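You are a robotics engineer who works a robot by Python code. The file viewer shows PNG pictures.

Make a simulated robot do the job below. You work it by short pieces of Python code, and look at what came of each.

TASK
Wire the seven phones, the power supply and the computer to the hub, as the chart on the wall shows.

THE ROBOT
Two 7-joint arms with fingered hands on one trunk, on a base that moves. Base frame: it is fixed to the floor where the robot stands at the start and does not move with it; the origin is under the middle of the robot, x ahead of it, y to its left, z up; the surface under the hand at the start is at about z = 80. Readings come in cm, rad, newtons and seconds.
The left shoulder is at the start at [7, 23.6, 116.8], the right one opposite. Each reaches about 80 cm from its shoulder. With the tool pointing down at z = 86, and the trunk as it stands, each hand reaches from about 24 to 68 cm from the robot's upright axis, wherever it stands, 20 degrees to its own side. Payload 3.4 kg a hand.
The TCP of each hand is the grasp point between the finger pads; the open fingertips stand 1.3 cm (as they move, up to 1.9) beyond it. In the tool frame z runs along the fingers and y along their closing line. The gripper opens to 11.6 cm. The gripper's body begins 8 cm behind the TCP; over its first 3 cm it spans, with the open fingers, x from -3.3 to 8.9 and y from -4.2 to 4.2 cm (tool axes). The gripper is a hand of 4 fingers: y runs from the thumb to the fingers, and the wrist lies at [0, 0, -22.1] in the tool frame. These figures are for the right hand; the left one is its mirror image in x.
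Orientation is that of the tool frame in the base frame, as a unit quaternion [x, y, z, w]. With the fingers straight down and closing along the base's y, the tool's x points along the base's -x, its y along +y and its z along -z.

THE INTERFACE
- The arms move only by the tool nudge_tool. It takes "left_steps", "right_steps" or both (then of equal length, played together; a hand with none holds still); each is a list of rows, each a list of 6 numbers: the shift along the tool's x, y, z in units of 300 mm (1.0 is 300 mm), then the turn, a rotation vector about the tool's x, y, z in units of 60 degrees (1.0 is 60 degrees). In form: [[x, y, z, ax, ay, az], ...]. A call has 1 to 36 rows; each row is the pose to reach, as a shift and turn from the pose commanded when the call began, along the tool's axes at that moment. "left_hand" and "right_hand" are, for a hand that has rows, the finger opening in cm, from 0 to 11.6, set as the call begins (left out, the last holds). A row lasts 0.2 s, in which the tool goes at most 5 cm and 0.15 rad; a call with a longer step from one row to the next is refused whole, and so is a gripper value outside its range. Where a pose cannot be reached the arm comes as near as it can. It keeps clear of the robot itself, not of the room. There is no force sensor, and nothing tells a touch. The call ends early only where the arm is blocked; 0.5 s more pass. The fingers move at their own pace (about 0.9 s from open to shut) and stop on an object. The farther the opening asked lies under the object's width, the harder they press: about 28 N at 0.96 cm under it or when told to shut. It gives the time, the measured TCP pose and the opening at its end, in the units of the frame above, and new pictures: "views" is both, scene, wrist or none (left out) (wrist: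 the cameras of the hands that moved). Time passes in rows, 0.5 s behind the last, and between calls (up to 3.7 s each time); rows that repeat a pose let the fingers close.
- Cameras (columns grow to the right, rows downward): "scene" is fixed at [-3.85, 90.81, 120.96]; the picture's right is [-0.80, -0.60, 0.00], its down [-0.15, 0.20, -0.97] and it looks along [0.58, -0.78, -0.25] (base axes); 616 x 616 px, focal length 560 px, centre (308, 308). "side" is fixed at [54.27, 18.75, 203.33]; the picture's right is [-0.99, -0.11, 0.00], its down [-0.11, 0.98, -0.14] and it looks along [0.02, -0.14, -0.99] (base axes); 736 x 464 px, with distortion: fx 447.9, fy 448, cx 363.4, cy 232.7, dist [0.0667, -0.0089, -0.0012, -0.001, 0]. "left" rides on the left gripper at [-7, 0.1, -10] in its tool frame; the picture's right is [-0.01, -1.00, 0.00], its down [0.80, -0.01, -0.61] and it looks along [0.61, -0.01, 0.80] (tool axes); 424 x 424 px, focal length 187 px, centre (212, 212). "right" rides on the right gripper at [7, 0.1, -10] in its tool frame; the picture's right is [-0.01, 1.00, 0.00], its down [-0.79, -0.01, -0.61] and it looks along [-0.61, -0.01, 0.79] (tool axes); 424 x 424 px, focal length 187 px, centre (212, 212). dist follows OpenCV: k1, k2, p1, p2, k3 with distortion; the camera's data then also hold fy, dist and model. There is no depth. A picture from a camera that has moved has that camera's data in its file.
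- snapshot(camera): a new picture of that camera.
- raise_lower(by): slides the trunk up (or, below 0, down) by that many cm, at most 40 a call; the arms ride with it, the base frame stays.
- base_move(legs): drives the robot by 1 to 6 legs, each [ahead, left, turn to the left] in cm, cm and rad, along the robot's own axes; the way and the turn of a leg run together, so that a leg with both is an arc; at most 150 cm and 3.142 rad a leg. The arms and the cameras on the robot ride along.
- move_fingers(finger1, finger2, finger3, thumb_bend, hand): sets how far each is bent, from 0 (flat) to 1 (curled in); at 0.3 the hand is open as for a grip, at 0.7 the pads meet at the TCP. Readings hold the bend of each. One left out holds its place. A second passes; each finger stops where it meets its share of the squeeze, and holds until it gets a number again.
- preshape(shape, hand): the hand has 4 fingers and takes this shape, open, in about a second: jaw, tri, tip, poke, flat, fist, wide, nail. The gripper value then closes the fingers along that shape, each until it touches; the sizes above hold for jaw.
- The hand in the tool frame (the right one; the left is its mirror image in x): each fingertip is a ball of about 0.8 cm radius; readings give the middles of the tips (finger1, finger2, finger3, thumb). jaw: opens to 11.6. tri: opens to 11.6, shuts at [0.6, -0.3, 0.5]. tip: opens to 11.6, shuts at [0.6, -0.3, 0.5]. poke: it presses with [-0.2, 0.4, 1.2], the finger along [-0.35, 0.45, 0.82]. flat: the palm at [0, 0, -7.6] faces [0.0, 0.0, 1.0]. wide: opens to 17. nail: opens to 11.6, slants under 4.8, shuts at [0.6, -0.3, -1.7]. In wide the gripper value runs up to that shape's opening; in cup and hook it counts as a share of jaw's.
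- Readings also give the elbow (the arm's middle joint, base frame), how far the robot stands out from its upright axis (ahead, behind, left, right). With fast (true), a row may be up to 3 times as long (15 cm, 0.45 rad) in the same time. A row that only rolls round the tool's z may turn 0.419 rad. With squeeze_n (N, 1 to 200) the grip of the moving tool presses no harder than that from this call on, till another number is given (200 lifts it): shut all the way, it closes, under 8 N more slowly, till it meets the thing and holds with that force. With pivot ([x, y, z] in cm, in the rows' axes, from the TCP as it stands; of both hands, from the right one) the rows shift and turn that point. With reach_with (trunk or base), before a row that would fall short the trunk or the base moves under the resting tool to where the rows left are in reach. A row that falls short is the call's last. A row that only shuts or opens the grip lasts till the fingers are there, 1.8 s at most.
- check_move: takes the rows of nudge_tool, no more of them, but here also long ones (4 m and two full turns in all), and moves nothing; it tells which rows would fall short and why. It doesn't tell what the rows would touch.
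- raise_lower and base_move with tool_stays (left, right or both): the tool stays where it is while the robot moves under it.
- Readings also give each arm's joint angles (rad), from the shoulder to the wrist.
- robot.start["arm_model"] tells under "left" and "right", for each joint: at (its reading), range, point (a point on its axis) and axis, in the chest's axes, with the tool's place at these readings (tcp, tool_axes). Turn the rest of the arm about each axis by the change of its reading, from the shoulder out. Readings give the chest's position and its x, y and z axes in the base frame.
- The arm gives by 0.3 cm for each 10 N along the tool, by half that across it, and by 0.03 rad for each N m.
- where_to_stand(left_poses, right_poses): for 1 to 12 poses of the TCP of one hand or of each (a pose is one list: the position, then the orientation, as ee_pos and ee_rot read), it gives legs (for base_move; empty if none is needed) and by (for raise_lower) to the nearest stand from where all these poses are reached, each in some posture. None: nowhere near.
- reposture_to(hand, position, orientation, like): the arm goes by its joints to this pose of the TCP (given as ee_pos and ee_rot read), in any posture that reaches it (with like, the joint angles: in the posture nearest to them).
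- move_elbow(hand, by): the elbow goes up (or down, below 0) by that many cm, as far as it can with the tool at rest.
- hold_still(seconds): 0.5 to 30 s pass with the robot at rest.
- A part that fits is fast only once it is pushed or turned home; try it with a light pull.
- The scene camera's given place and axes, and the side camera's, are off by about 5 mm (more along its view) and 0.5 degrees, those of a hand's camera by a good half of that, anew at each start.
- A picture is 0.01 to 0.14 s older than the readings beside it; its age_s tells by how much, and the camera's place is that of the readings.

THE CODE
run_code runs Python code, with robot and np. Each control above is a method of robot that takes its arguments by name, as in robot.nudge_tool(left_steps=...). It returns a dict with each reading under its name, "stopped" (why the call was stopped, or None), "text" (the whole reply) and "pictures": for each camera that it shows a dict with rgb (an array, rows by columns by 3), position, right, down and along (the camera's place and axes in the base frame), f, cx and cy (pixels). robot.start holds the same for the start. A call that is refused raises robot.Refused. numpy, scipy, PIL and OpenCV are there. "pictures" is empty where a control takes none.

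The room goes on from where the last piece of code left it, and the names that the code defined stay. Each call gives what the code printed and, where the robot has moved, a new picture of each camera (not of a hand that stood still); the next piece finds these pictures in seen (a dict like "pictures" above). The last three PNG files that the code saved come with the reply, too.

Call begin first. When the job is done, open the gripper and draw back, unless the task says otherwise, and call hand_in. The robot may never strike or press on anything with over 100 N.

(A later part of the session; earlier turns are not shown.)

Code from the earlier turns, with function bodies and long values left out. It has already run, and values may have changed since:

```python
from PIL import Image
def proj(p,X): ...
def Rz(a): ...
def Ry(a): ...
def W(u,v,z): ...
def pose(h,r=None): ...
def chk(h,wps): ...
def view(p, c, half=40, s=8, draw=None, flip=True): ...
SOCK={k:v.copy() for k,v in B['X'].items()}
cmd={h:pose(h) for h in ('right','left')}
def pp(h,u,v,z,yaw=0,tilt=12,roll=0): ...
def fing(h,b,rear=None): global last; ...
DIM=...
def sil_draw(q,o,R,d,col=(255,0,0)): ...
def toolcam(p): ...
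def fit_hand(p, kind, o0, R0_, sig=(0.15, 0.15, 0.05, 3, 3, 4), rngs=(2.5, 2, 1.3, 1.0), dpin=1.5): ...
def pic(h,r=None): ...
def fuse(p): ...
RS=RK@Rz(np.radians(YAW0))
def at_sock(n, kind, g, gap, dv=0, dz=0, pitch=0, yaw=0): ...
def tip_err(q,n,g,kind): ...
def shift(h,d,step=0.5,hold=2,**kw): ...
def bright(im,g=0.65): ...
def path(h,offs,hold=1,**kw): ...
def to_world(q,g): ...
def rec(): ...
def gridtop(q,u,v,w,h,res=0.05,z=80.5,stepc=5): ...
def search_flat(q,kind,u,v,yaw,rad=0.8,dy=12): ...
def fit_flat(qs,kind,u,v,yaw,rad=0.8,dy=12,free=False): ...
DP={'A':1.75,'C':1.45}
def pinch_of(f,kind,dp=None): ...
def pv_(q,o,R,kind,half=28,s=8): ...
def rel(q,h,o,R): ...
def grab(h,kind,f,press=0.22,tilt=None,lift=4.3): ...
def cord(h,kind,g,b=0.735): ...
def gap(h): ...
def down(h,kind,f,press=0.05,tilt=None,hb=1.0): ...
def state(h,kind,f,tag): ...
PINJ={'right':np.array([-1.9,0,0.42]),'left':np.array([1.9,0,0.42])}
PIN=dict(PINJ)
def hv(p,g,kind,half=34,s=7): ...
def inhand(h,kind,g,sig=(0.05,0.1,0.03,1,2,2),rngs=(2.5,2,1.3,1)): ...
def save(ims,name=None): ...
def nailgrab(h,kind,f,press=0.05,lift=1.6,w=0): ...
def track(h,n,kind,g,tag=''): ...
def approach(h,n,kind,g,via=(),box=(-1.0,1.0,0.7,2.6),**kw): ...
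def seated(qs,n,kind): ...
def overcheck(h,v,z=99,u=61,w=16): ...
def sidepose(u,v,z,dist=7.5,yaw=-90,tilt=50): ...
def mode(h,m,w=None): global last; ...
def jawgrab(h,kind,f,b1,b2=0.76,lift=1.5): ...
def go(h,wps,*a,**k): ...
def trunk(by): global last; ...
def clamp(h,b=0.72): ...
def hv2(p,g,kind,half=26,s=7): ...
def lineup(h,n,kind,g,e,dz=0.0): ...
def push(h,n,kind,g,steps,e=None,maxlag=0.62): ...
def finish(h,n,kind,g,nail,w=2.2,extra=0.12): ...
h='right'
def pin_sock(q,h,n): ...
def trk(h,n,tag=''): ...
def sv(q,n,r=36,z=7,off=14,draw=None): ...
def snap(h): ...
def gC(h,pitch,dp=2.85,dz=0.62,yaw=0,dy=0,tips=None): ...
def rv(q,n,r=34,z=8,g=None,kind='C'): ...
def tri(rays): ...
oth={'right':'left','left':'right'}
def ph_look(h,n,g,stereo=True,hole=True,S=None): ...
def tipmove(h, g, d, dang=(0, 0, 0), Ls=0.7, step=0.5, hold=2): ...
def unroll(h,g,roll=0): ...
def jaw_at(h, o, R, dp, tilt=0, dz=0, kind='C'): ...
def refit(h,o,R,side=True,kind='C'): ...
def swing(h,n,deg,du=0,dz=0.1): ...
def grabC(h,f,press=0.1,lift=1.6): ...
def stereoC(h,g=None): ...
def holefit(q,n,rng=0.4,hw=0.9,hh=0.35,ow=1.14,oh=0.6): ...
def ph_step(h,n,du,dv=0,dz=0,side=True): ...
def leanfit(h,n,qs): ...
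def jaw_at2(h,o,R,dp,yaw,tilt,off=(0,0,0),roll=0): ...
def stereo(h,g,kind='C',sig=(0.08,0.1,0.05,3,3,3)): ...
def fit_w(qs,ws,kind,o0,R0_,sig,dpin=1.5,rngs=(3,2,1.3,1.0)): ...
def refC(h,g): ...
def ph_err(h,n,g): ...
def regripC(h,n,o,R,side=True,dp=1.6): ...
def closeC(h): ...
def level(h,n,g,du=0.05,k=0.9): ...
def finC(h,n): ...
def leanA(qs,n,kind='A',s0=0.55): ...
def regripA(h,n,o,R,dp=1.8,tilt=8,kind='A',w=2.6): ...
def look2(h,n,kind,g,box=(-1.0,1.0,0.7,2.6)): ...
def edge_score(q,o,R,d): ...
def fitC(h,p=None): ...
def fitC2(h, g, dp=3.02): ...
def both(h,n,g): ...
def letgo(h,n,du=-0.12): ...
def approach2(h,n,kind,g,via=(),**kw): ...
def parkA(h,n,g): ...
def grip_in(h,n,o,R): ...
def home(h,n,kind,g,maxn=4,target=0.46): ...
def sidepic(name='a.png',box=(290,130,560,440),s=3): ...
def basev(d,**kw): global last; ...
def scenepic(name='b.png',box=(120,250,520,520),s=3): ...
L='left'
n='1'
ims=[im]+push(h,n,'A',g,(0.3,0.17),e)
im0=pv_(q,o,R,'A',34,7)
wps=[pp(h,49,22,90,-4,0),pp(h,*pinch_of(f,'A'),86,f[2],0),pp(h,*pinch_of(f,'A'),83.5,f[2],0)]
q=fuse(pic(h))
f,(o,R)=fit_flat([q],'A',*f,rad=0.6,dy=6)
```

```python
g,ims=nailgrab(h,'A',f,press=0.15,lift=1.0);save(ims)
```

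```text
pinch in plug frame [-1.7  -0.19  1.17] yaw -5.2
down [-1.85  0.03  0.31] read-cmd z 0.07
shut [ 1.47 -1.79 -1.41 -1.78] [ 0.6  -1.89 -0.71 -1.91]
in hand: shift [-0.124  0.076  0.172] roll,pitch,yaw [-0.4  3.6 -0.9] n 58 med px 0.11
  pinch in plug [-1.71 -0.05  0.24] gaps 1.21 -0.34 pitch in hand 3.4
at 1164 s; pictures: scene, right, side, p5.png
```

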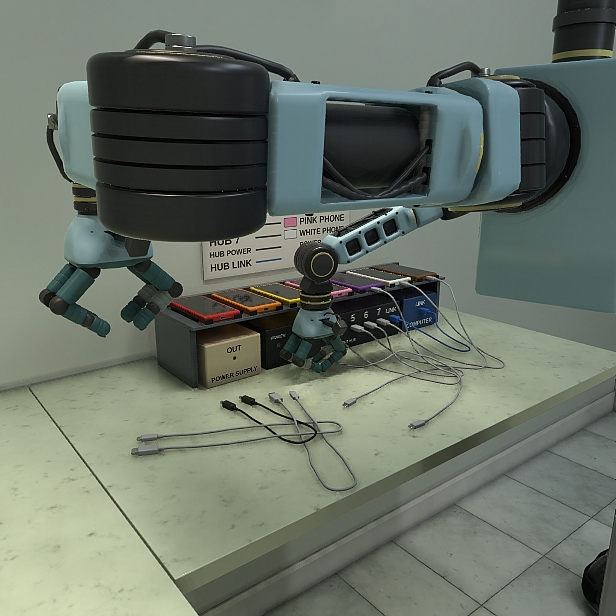

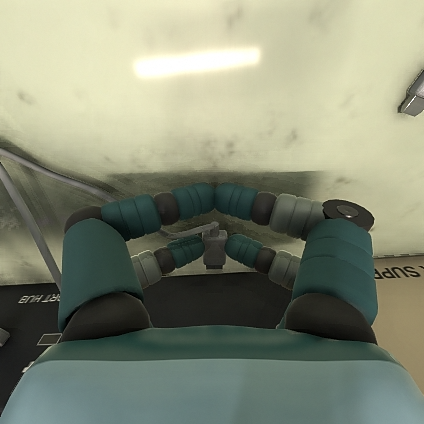

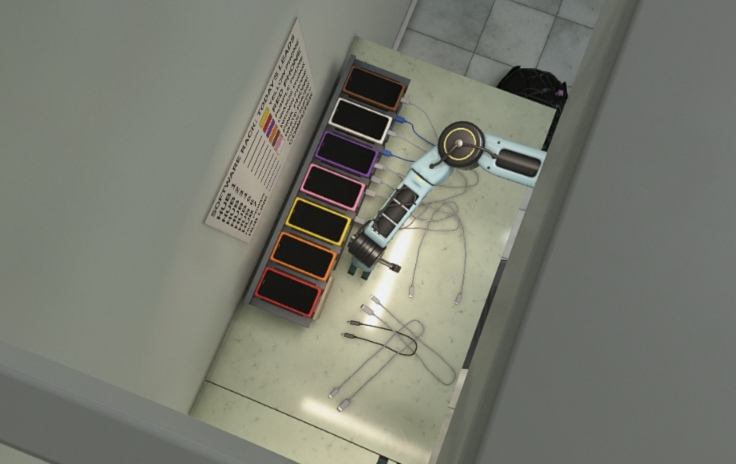

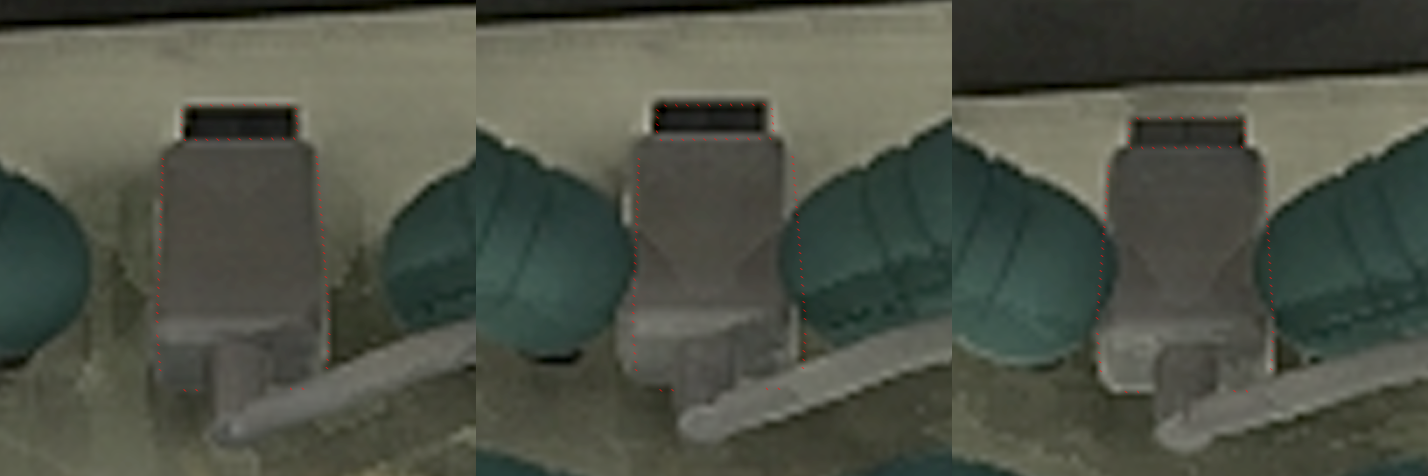

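```python
def setz(h,kind,g,z=0.48,p=None):
    p=p or pic(h);q=toolcam(p);t=p['tips'];pin=(t[1]+t[2])/2
    for k in range(2):
        c=g[0]-g[1][:,0]*DP[kind];r=c-q['position'];r/=np.linalg.norm(r)
        e=g[1].T@(pin-g[0]);s=(e[2]-z)/(g[1].T@r)[2];g=(g[0]+r*s,g[1])
        g=fit_hand(p,kind,*g,sig=(0.1,0.1,0.003,1,2,2),dpin=DP[kind],rngs=(2,1.3,1))
    print('  pinch in plug',(g[1].T@(pin-g[0])).round(2),'gaps',round(t[1,1]-t[2,1]-1.6,2),round(t[0,1]-t[3,1]-1.6,2),'pitch in hand',np.degrees(np.arcsin(g[1][2,0])).round(1))
    return g,hv(p,g,kind)
g,im0=setz(h,'A',g)
go(h,[pp(h,52.3,22,83,-3,0),pp(h,52.3,22,85.3,0,0)],step=0.6)
g2,im1=inhand(h,'A',g,sig=(0.15,0.1,0.15,1,2,2))
g,im2=setz(h,'A',g);save([im0,im1,im2])
```

```text
in hand: shift [-0.03   0.012  0.001] roll,pitch,yaw [ 0.2 -1.9 -0.4] n 58 med px 0.25
in hand: shift [-0.003  0.     0.001] roll,pitch,yaw [ 0.1 -0.1  0. ] n 58 med px 0.25
  pinch in plug [-1.95 -0.07  0.48] gaps 1.21 -0.34 pitch in hand 1.4
right pinch [52.257 22.022 85.283] err [-0.04   0.034 -0.02 ] deg [ 0.13 -0.1  -0.27]
in hand: shift [-0.29  -0.021  0.293] roll,pitch,yaw [0.2 0.8 0.5] n 59 med px 0.09
  pinch in plug [-1.66 -0.05  0.19] gaps 1.21 -0.34 pitch in hand 2.2
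in hand: shift [ 0.006 -0.011  0.001] roll,pitch,yaw [ 0.1 -1.5  0.5] n 62 med px 0.24
in hand: shift [-0.001 -0.001  0.   ] roll,pitch,yaw [ 0.1 -0.   0. ] n 62 med px 0.24
  pinch in plug [-1.94 -0.05  0.48] gaps 1.21 -0.34 pitch in hand -0.1
at 1166 s; pictures: scene, right, side, p6.png
```

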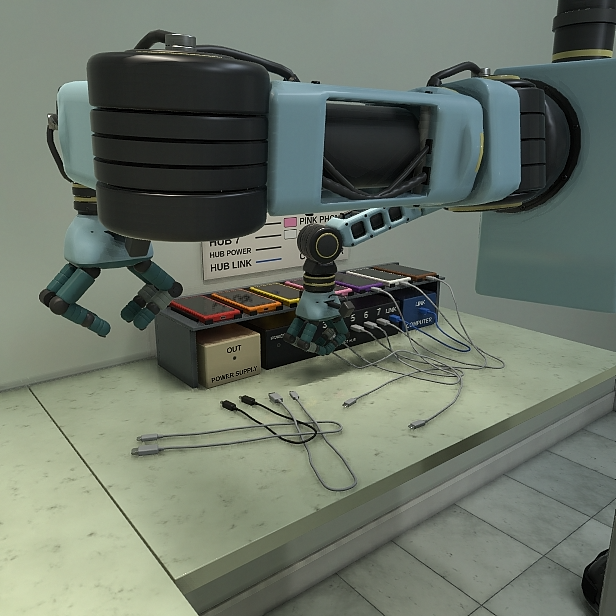

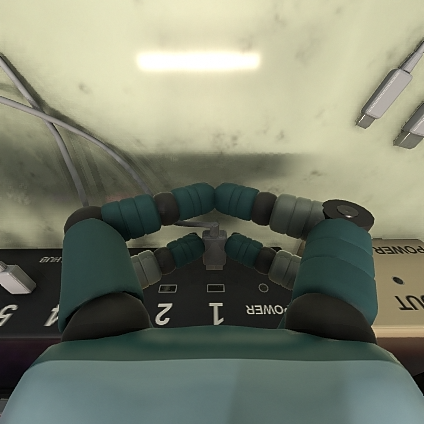

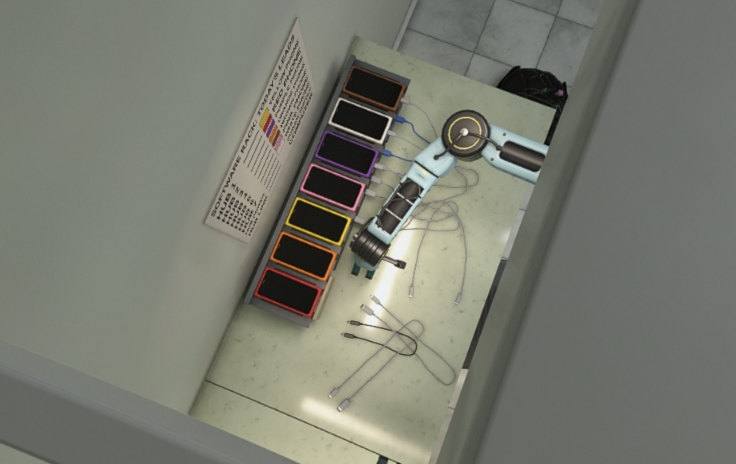

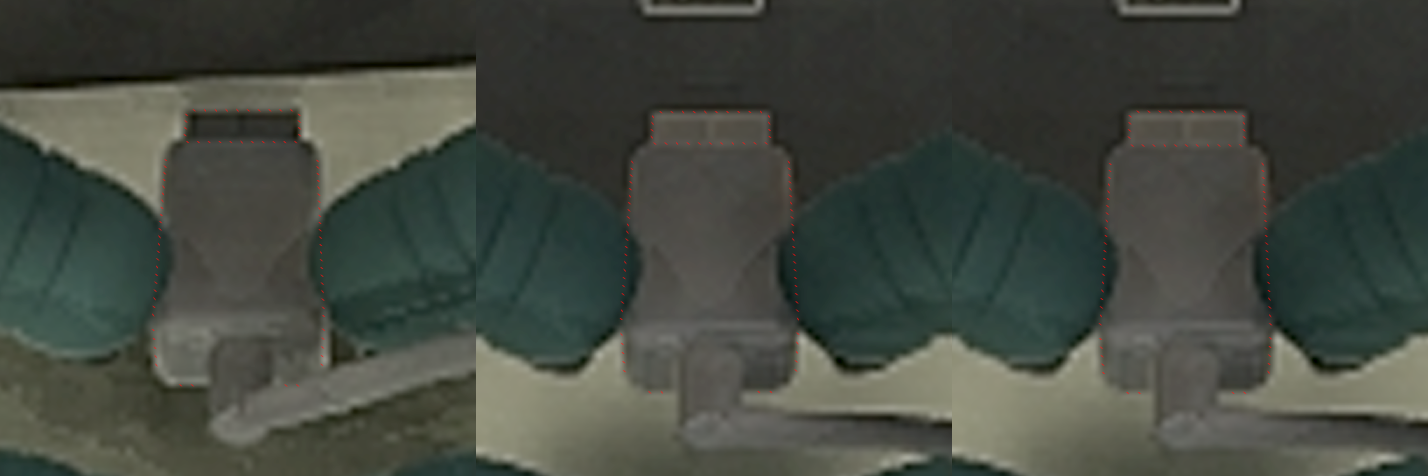

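```python
last=robot.preshape(shape='jaw',hand='left');PIN['left']=PINJ['left'];fing('left',0.12,0.12);fing('left',0.12,0.12)
wps=[pp(L,40,58,100,-70,30),sidepose(44,24,92,16),sidepose(47,22,88.5,14)]
print(chk(L,wps))
```

```text
left tips [ 1.92  7.91 -0.22] [ 1.89 -8.06 -0.29] gap 14.37 bend [0.14, 0.15, 0.14, 0.13]
left tips [ 1.91  8.22 -0.24] [ 1.86 -8.17 -0.34] gap 14.79 bend [0.12, 0.12, 0.13, 0.13]
every row is in reach
left fingertips at the last pose, as now bent (base frame): [[47.4, 25.8, 86.2], [46.7, 23.4, 89.2], [62.5, 19.0, 89.1], [63.2, 21.4, 86.3]]
at 1170 s; pictures: scene, left, side
```

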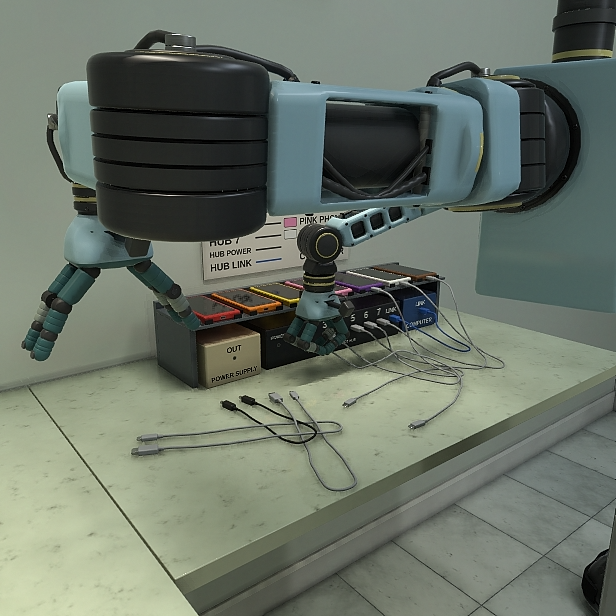

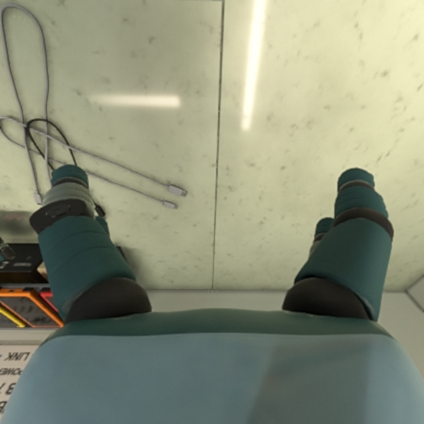

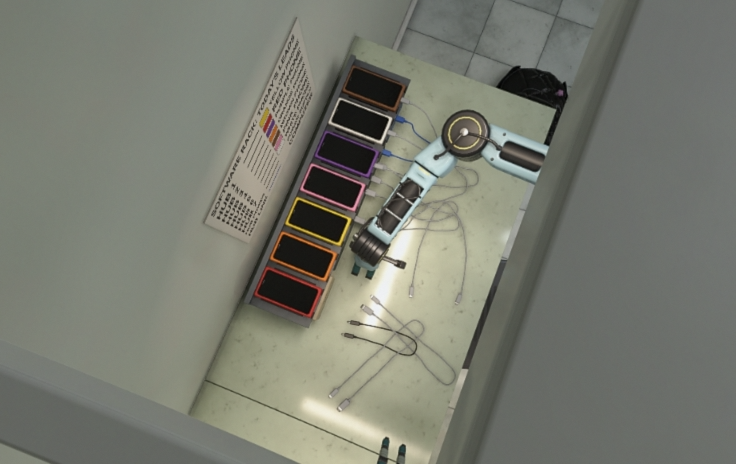

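```python
wps=[pp(L,40,58,100,-70,30),sidepose(44,24,92,16),sidepose(45.3,22,87,13)]
go(L,wps[:2],astep=0.14);go(L,wps[2:],step=1.2)
q2=fuse(snap(L));p=snap(h);q=fuse(p)
def gray(h,kind,g,z,p):
    q=toolcam(p);t=p['tips'];pin=(t[1]+t[2])/2
    c=g[0]-g[1][:,0]*DP[kind];r=c-q['position'];r/=np.linalg.norm(r)
    e=g[1].T@(pin-g[0]);s=(e[2]-z)/(g[1].T@r)[2];return (g[0]+r*s,g[1])
ims=[]
for z_ in (0.19,0.48):
    o,R=to_world(q,gray(h,'A',g,z_,p));ims.append(bright(view(q2,proj(q2,W(52.8,22,85))[0],28,14,sil_draw(q2,o,R,DIM['A'])),.7))
save(ims)
```

```text
left pinch [44.024 38.146 92.082] err [ 0.028 -0.308 -0.1  ] deg [ 0.14  0.16 -0.26]
left pinch [45.344 33.478 87.102] err [ 0.042  0.023 -0.08 ] deg [ 0.13  0.23 -0.11]
at 1176 s; pictures: scene, left, side, p0.png
```

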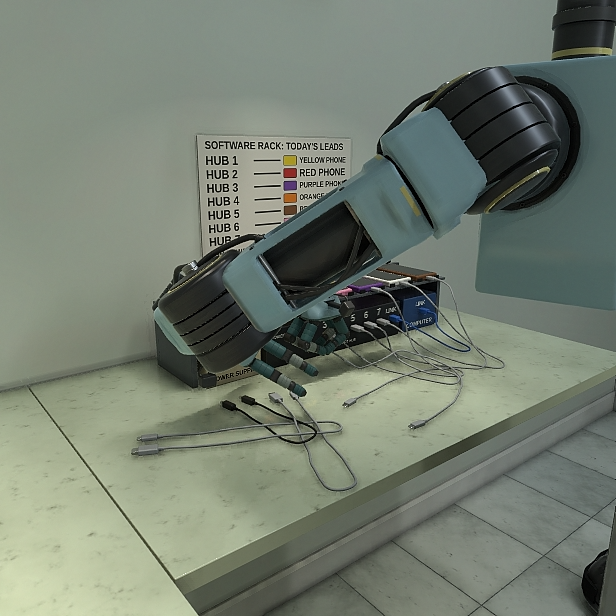

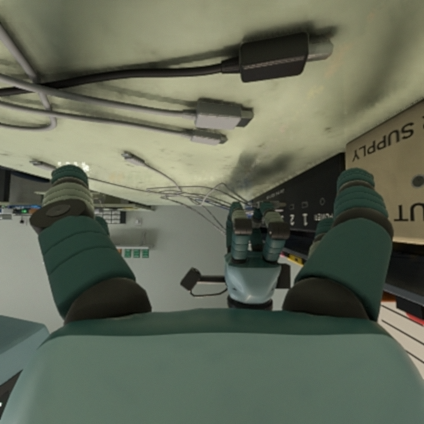

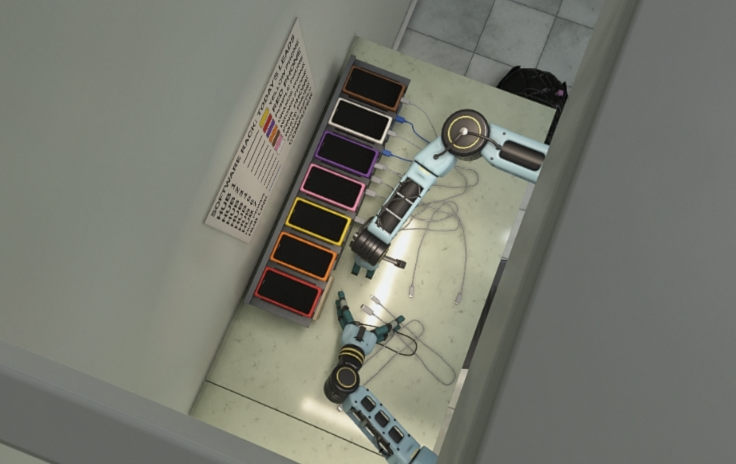

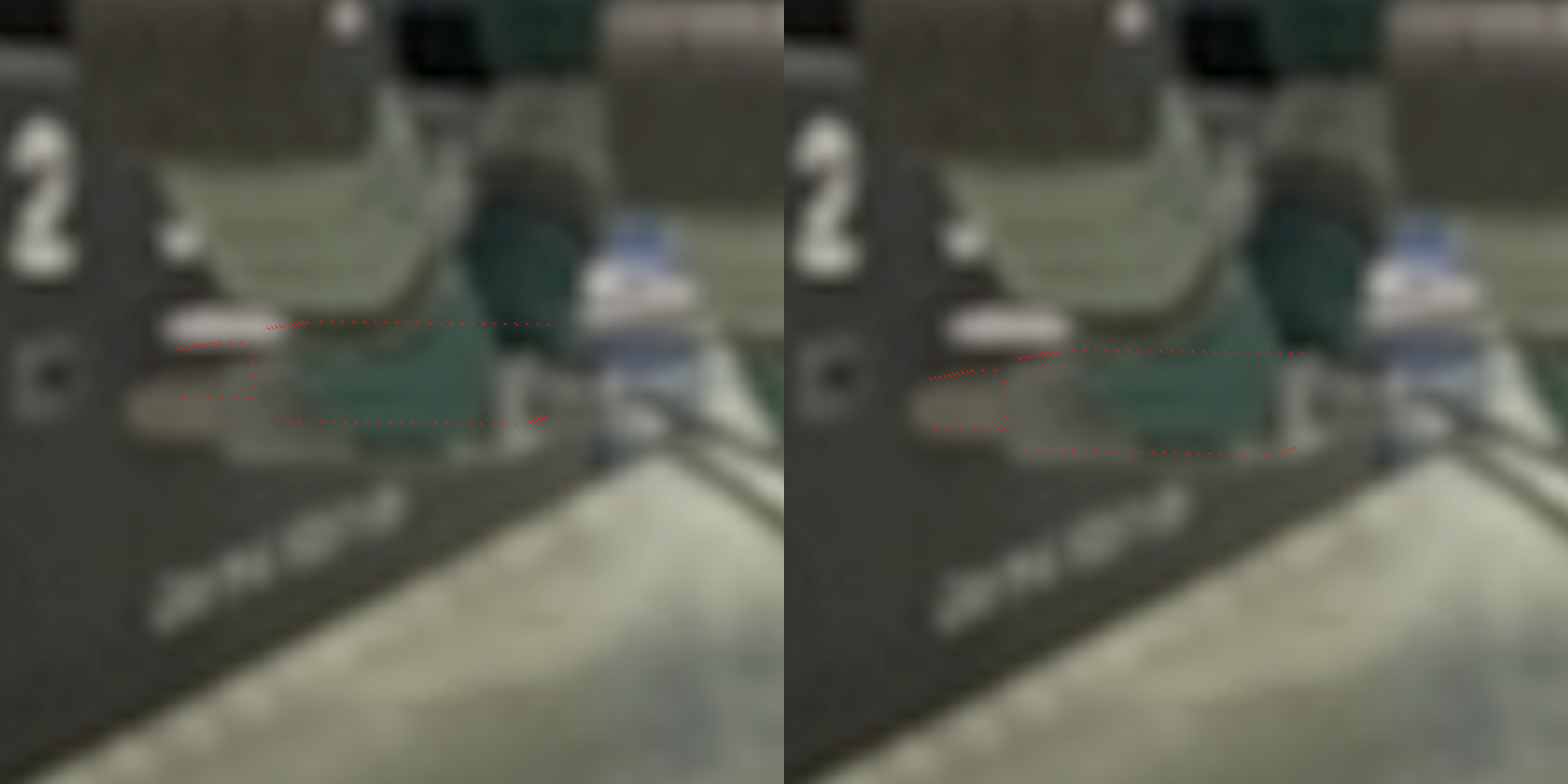

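```python
DP['A']=1.9
g,e,im=approach2(h,n,'A',g)
e,im2=lineup(h,n,'A',g,e,0.02)
def sidev(n,r=20,z=11,du=-1.0):
    q2=fuse(snap(oth[h]));return bright(view(q2,proj(q2,W(*SOCK[n])+RS[:,0]*du)[0],r,z),.7)
save([im,im2,sidev(n)])
```

```text
right pinch [53.741 21.885 85.189] err [ 0.127 -0.142 -0.04 ] deg [ 0.22 -0.12 -0.02]
in hand: shift [-0.    -0.002  0.   ] roll,pitch,yaw [0.1 0.2 0. ] n 60 med px 0.29
  gaps 1.21 -0.34 pinch in plug [-1.94 -0.05  0.48]
 tip vs 1: seen [-1.23 -0.07 -0.07] read [-1.22 -0.09 -0.05] cmd [-1.27 -0.04 -0.02] ang [0.3 0.1 0. ] r2 0.89
gap tip seen [-0.65  0.    0.01] cmd [-0.64  0.04  0.07] lag [0.02 0.03 0.06] m 0.98
gap tip seen [-0.05  0.01  0.02] cmd [-0.18  0.03  0.08] lag [-0.13  0.03  0.06] m 0.99
at 1180 s; pictures: scene, right, side, p1.png
```

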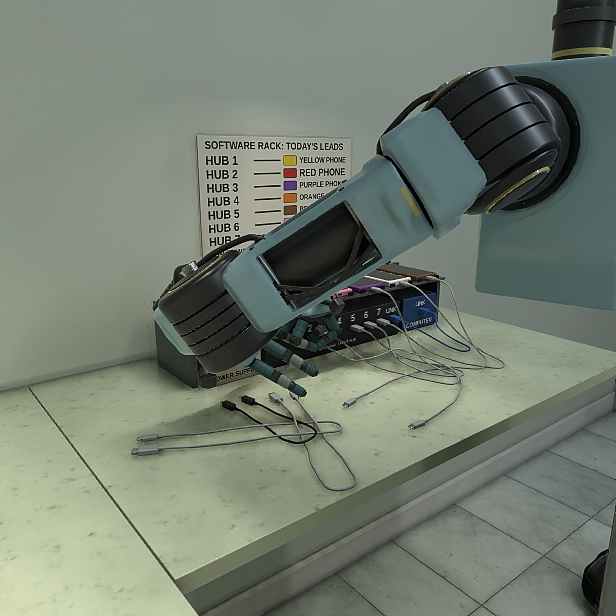

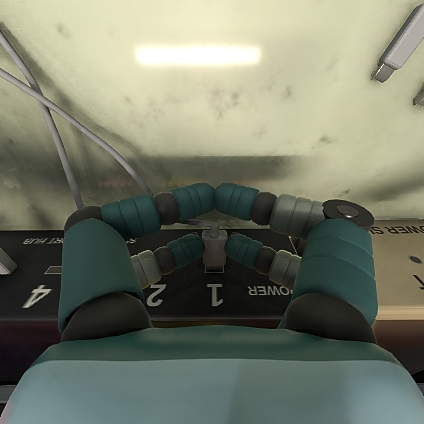

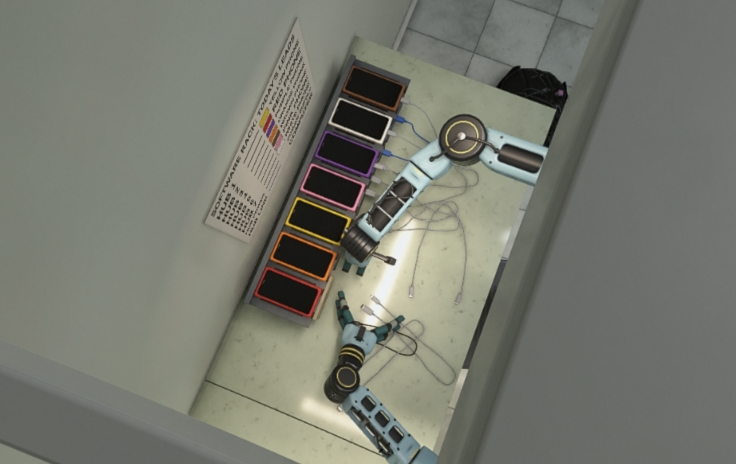

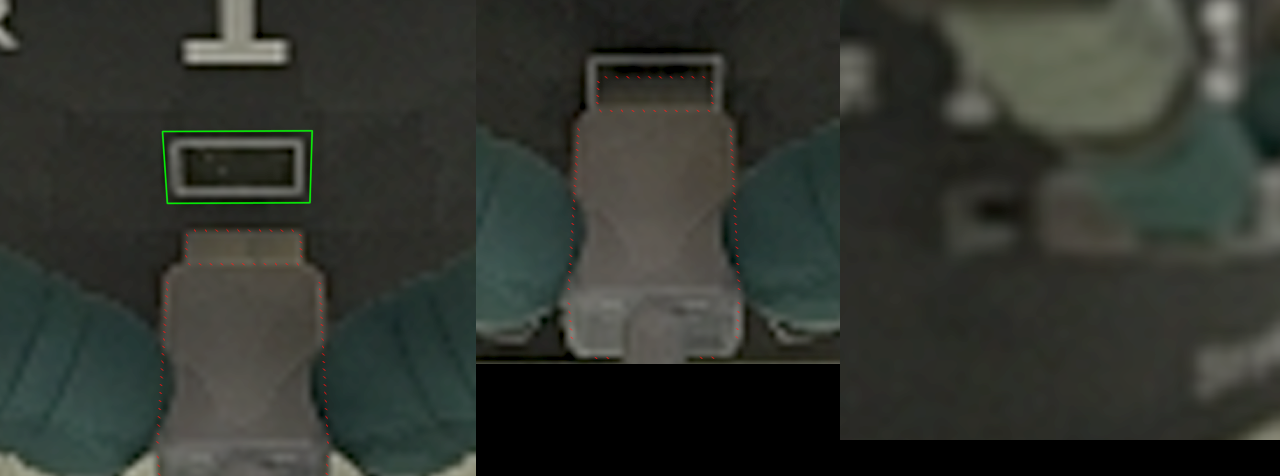

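```python
ims=push(h,n,'A',g,(0.2,0.16,0.14),e);save(ims+[sidev(n)])
```

```text
push tip seen [ 0.05 -0.03  0.04] cmd [0.02 0.03 0.08] lag [-0.04  0.06  0.04] m 0.98
push tip seen [ 0.12 -0.04  0.05] cmd [0.18 0.03 0.08] lag [0.06 0.07 0.02] m 0.97
push tip seen [ 0.15 -0.    0.13] cmd [0.32 0.03 0.08] lag [ 0.16  0.03 -0.06] m 0.99
at 1181 s; pictures: scene, right, side, p2.png
```

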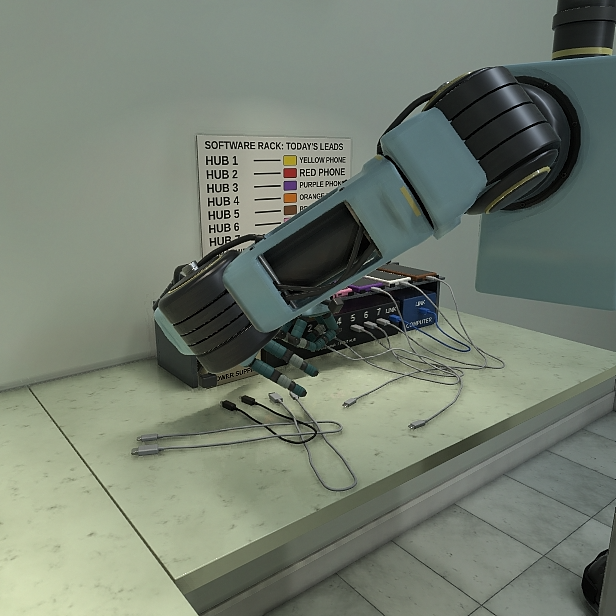

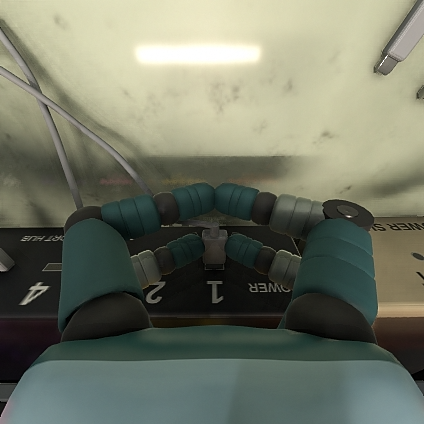

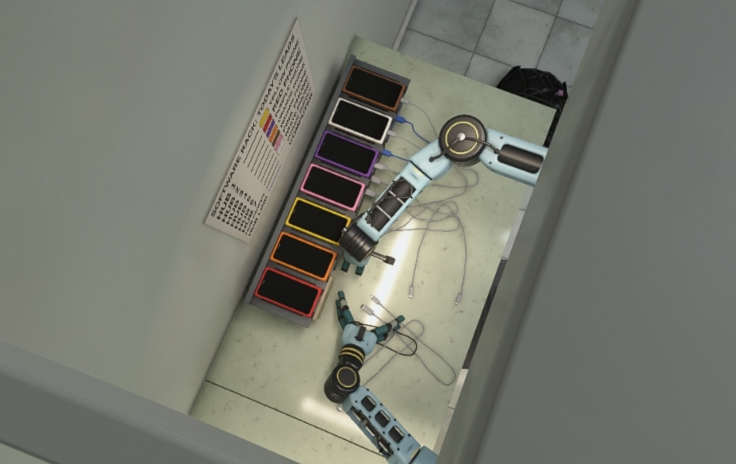

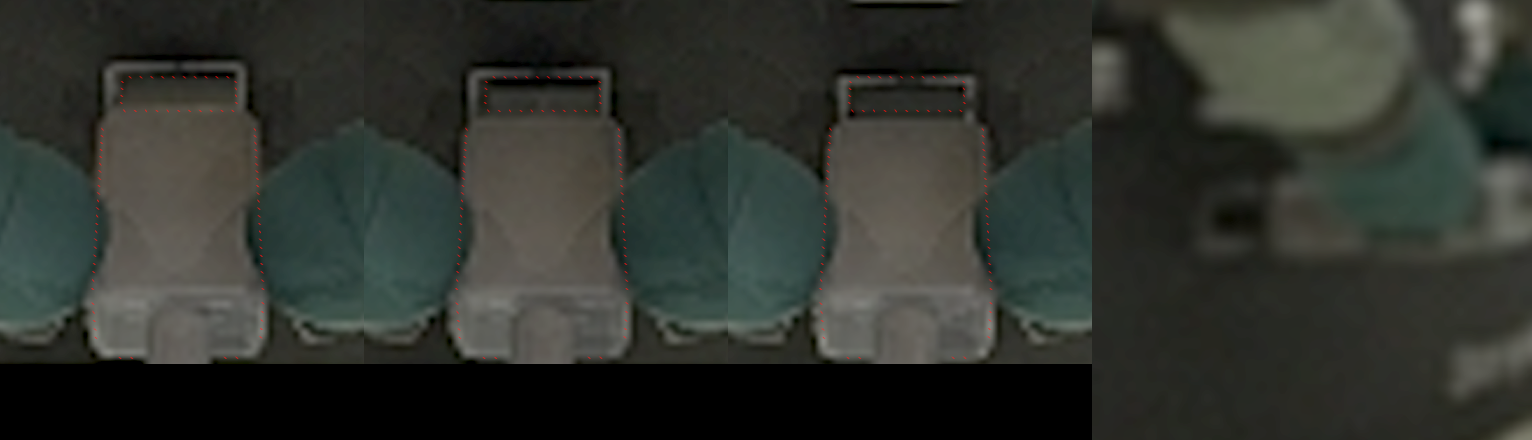

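```python
def realtip(h,n,kind,g,p,q):
    g2=fit_hand(p,kind,*g,sig=(0.1,0.1,0.002,0.5,4,1),dpin=DP[kind]);e2,a2=tip_err(q,n,g2,kind);print('     real tip',e2.round(2),'ang',a2.round(1));return g2
shift(h,[0.0,0,-0.12],step=0.2,hold=1);p,q,e=track(h,n,'A',g,'low');g2=realtip(h,n,'A',g,p,q);ims=[hv2(p,g2,'A')]
shift(h,[0.12,0,-0.03],step=0.2,hold=1);p,q,e=track(h,n,'A',g,'push');g2=realtip(h,n,'A',g,p,q);ims.append(hv2(p,g2,'A'))
save(ims+[sidev(n)])
```

```text
low tip seen [0.31 0.02 0.03] cmd [ 0.32  0.03 -0.04] lag [ 0.    0.01 -0.08] m 0.98
in hand: shift [-0.078  0.005  0.   ] roll,pitch,yaw [ 0.2 -0.2  0.1] n 44 med px 0.26
     real tip [0.23 0.03 0.04] ang [ 0.5 -0.3  0.1]
push tip seen [ 0.4   0.   -0.09] cmd [ 0.44  0.03 -0.07] lag [0.04 0.03 0.01] m 0.97
in hand: shift [-0.081 -0.014  0.   ] roll,pitch,yaw [ 0.  -2.   0.5] n 56 med px 0.13
     real tip [0.31 0.01 0.01] ang [ 0.4 -2.   0.5]
at 1182 s; pictures: scene, side, p3.png
```

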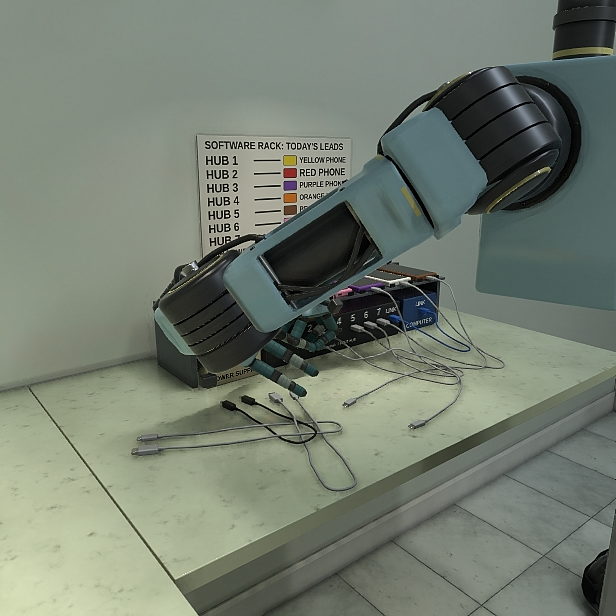

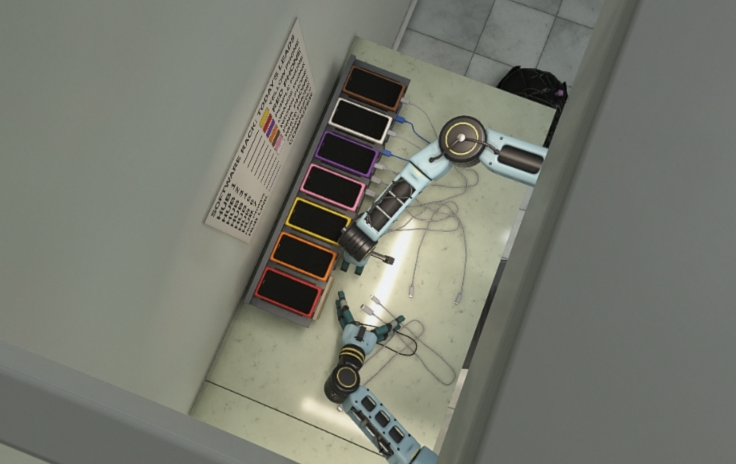

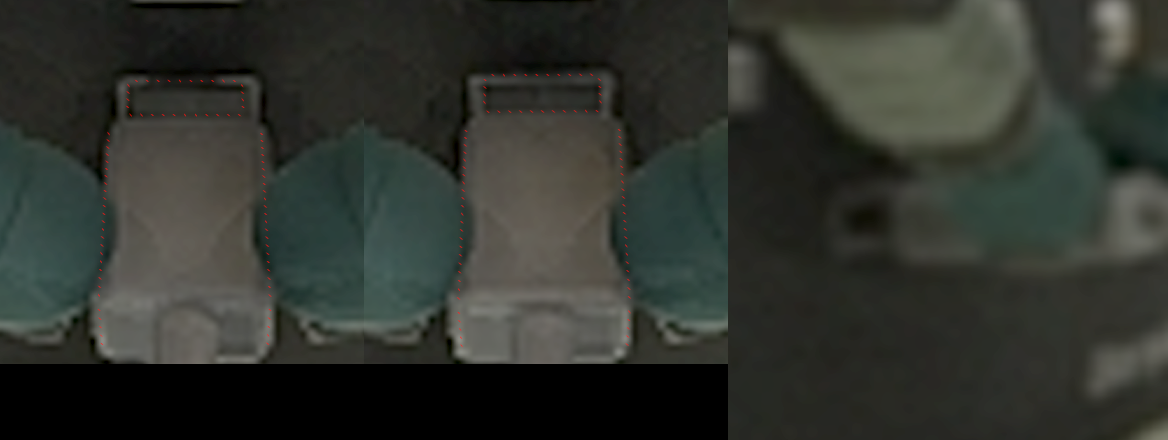

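```python
shift(h,[0.12,0,0.04],step=0.2,hold=1);p,q,e=track(h,n,'A',g,'push');g2=realtip(h,n,'A',g,p,q);ims=[hv2(p,g2,'A')]
dep=tip_err(q,n,g2,'A')[0][0]
if dep>0.3:
    o,R,im2=parkA(h,n,g2);ims+=im2
save(ims+[sidev(n)])
```

```text
push tip seen [ 0.44 -0.01 -0.04] cmd [ 0.56  0.03 -0.03] lag [0.12 0.04 0.  ] m 0.98
in hand: shift [-0.089 -0.013  0.   ] roll,pitch,yaw [ 0.  -0.1  0.6] n 50 med px 0.12
     real tip [ 0.35  0.01 -0.04] ang [ 0.4 -0.1  0.7]
open tip seen [ 0.38 -0.04 -0.07] cmd [ 0.32  0.05 -0.03] lag [-0.06  0.08  0.03] m 0.98
up tip seen [-0.12 -0.04  2.59] cmd [-0.18  0.05  2.57] lag [-0.06  0.09 -0.02] m 0.97
fit: shift [-0.219 -0.023  0.   ] roll,pitch,yaw [-0.   8.5  1.4] n [81, 76] med px 0.24
front [-0.8  -0.04  0.06] pitch,yaw [-6.5  1.4]
at 1187 s; pictures: scene, right, side, p4.png
```

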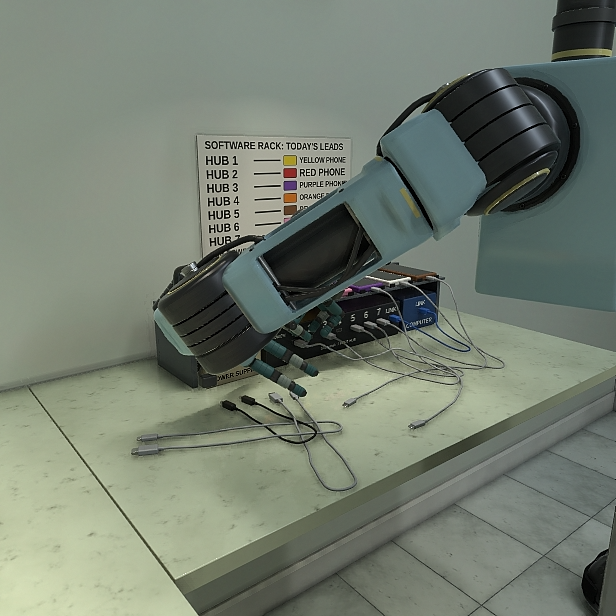

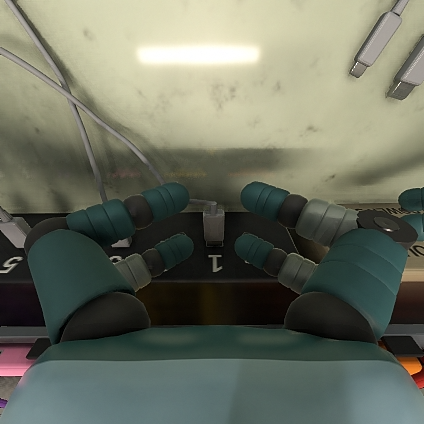

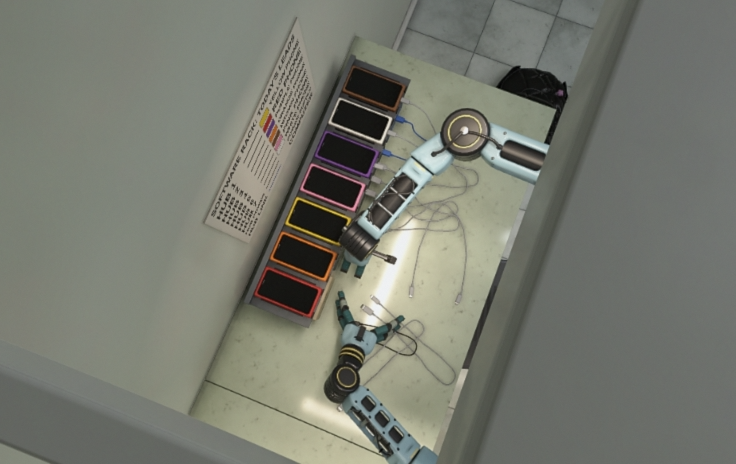

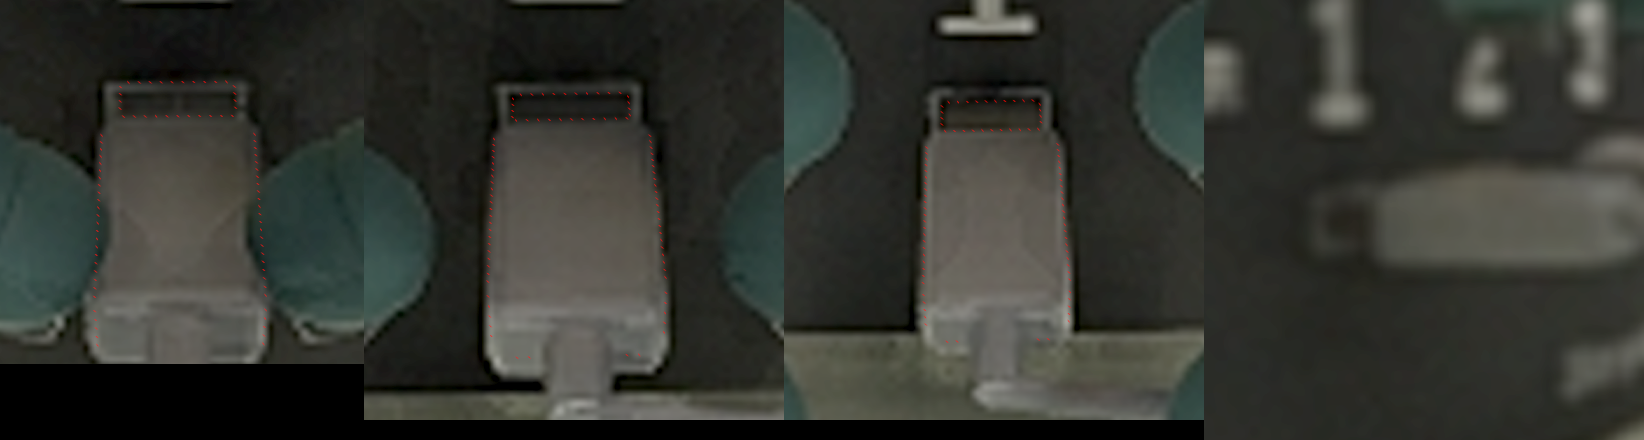

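```python
R=RS@Rz(np.radians(0.8))@Ry(np.radians(-1.0));o=W(*SOCK[n])-R[:,0]*0.6
g,e,ims=regripA(h,n,o,R);save(ims+[sidev(n,du=-2)])
```

```text
pinch in plug [-1.89  0.01  0.9 ] 0.97
 pinch in plug [-1.73 -0.04 -0.07] 0.98
at 1195 s; pictures: scene, right, side, p5.png
```

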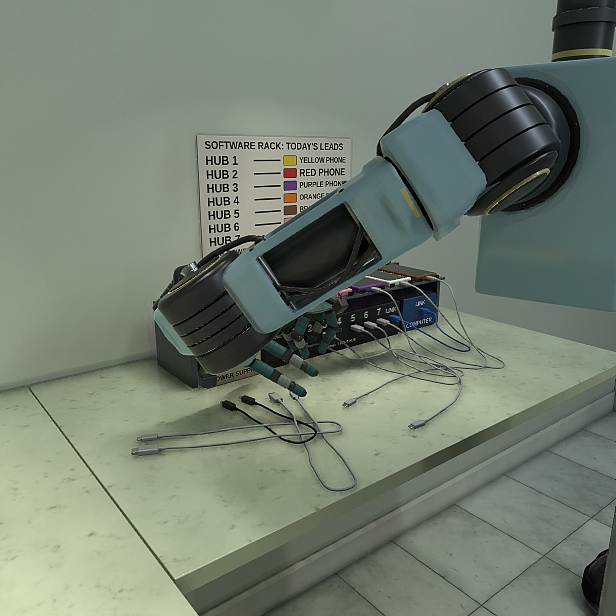

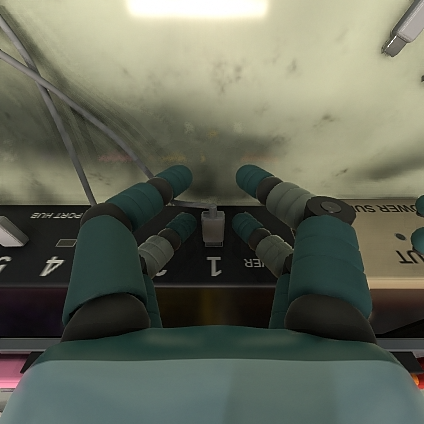

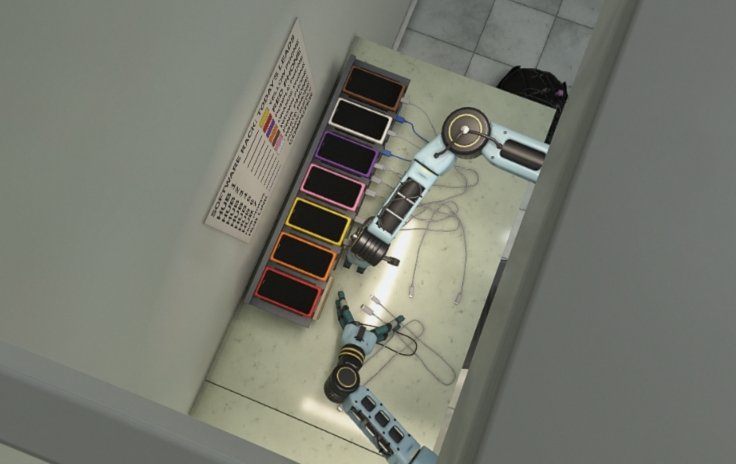

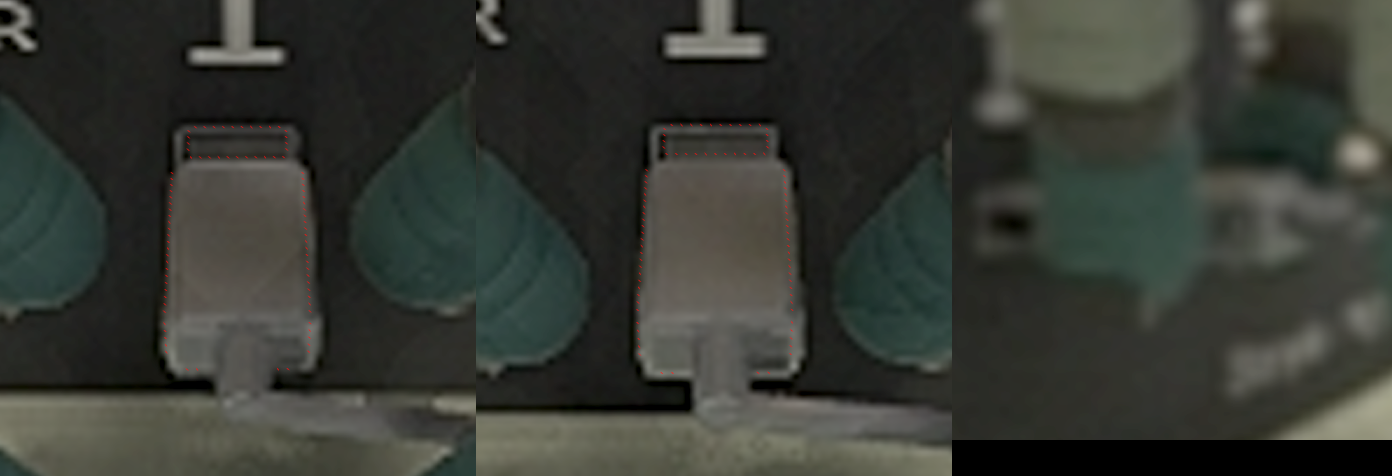

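```python
g,im=grip_in(h,n,o,R);DP['A']=1.75
path(h,[(-0.3,0,0),(-0.6,0,0),(-1.2,0,0),(-2,0,0),(-3,0,0)])
p=pic(h);g=fit_hand(p,'A',*g,sig=(0.03,0.1,0.005,1,1.5,2),dpin=1.75);t=p['tips'];print((g[1].T@((t[1]+t[2])/2-g[0])).round(2),gap(h))
q2=fuse(snap(L));o_,R_=to_world(fuse(p),g)
save([im,hv(p,g,'A'),bright(view(q2,proj(q2,o_-R_[:,0])[0],22,11,sil_draw(q2,o_,R_,DIM['A'])),.7)])
```

```text
gaps 0.85 -0.63
in hand: shift [ 0.001 -0.007  0.001] roll,pitch,yaw [ 0.   2.  -0.4] n 57 med px 0.19
[-1.84 -0.09  0.01] 0.8500000000000001
at 1200 s; pictures: scene, right, side, p6.png
```

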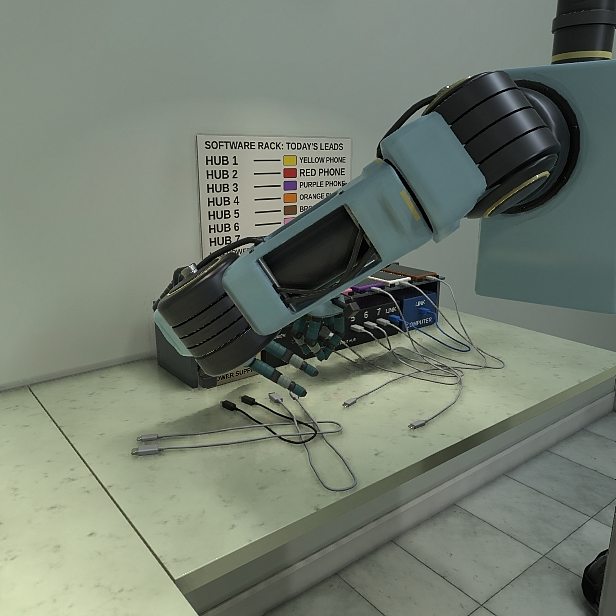

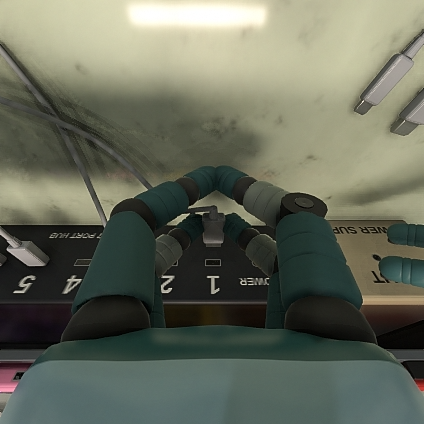

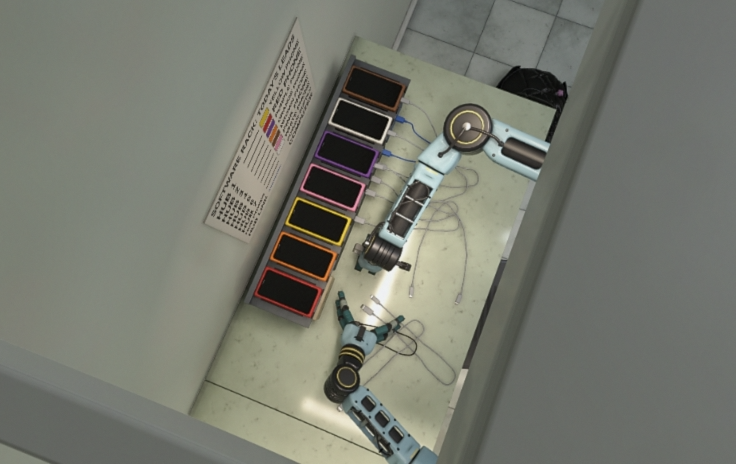

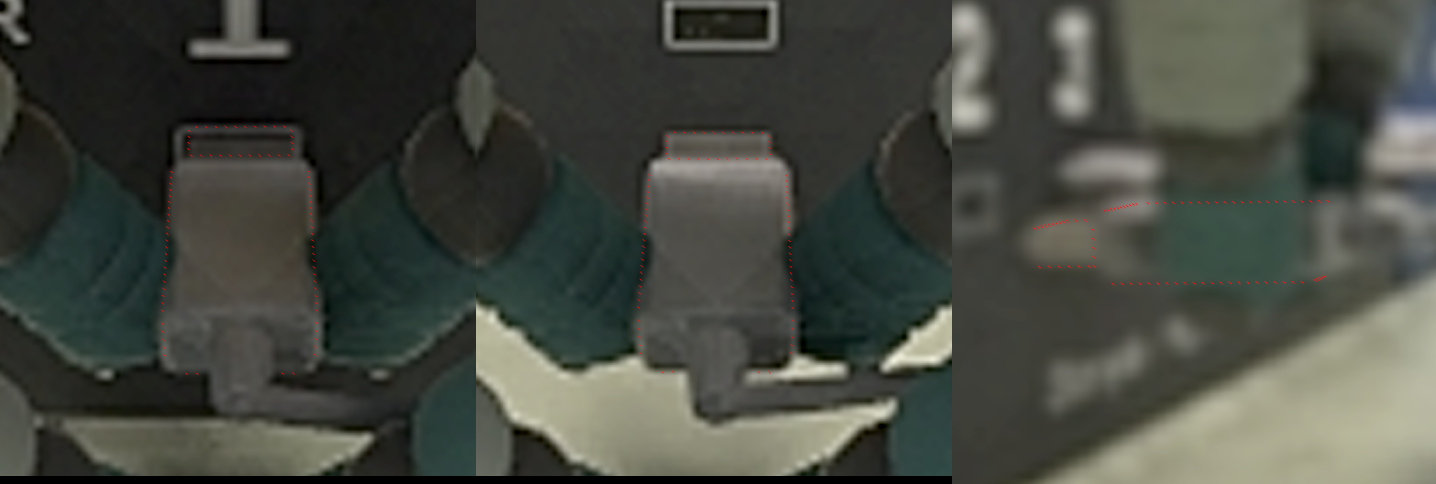

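```python
n='4'
wps=[at_sock('1','A',g,6,dz=2.5),at_sock('4','A',g,6,dz=2.5,dv=1),at_sock('4','A',g,3.5,dz=1.0),at_sock('4','A',g,1.3)]
print(chk(h,wps));go(h,wps,step=0.9)
p=pic(h);g=fit_hand(p,'A',*g,sig=(0.01,0.1,0.004,1,1.5,2),dpin=1.75)
e,im=look2(h,n,'A',g);save([im])
```

```text
every row is in reach
right fingertips at the last pose, as now bent (base frame): [[50.9, -3.1, 84.4], [54.7, -3.5, 84.9], [54.0, -5.9, 84.9], [50.6, -4.1, 84.4]]
right pinch [53.686 10.022 84.864] err [-0.01  -0.058  0.038] deg [-0.01 -0.05  0.08]
in hand: shift [-0.     0.015  0.001] roll,pitch,yaw [ 0.   0.1 -0.4] n 57 med px 0.21
 tip vs 4: seen [-1.23 -0.16  0.02] read [-1.24 -0.06 -0.01] cmd [-1.3  -0.02  0.  ] ang [ 0.1  0.  -0.3] r2 0.91
at 1206 s; pictures: scene, right, side, p0.png
```

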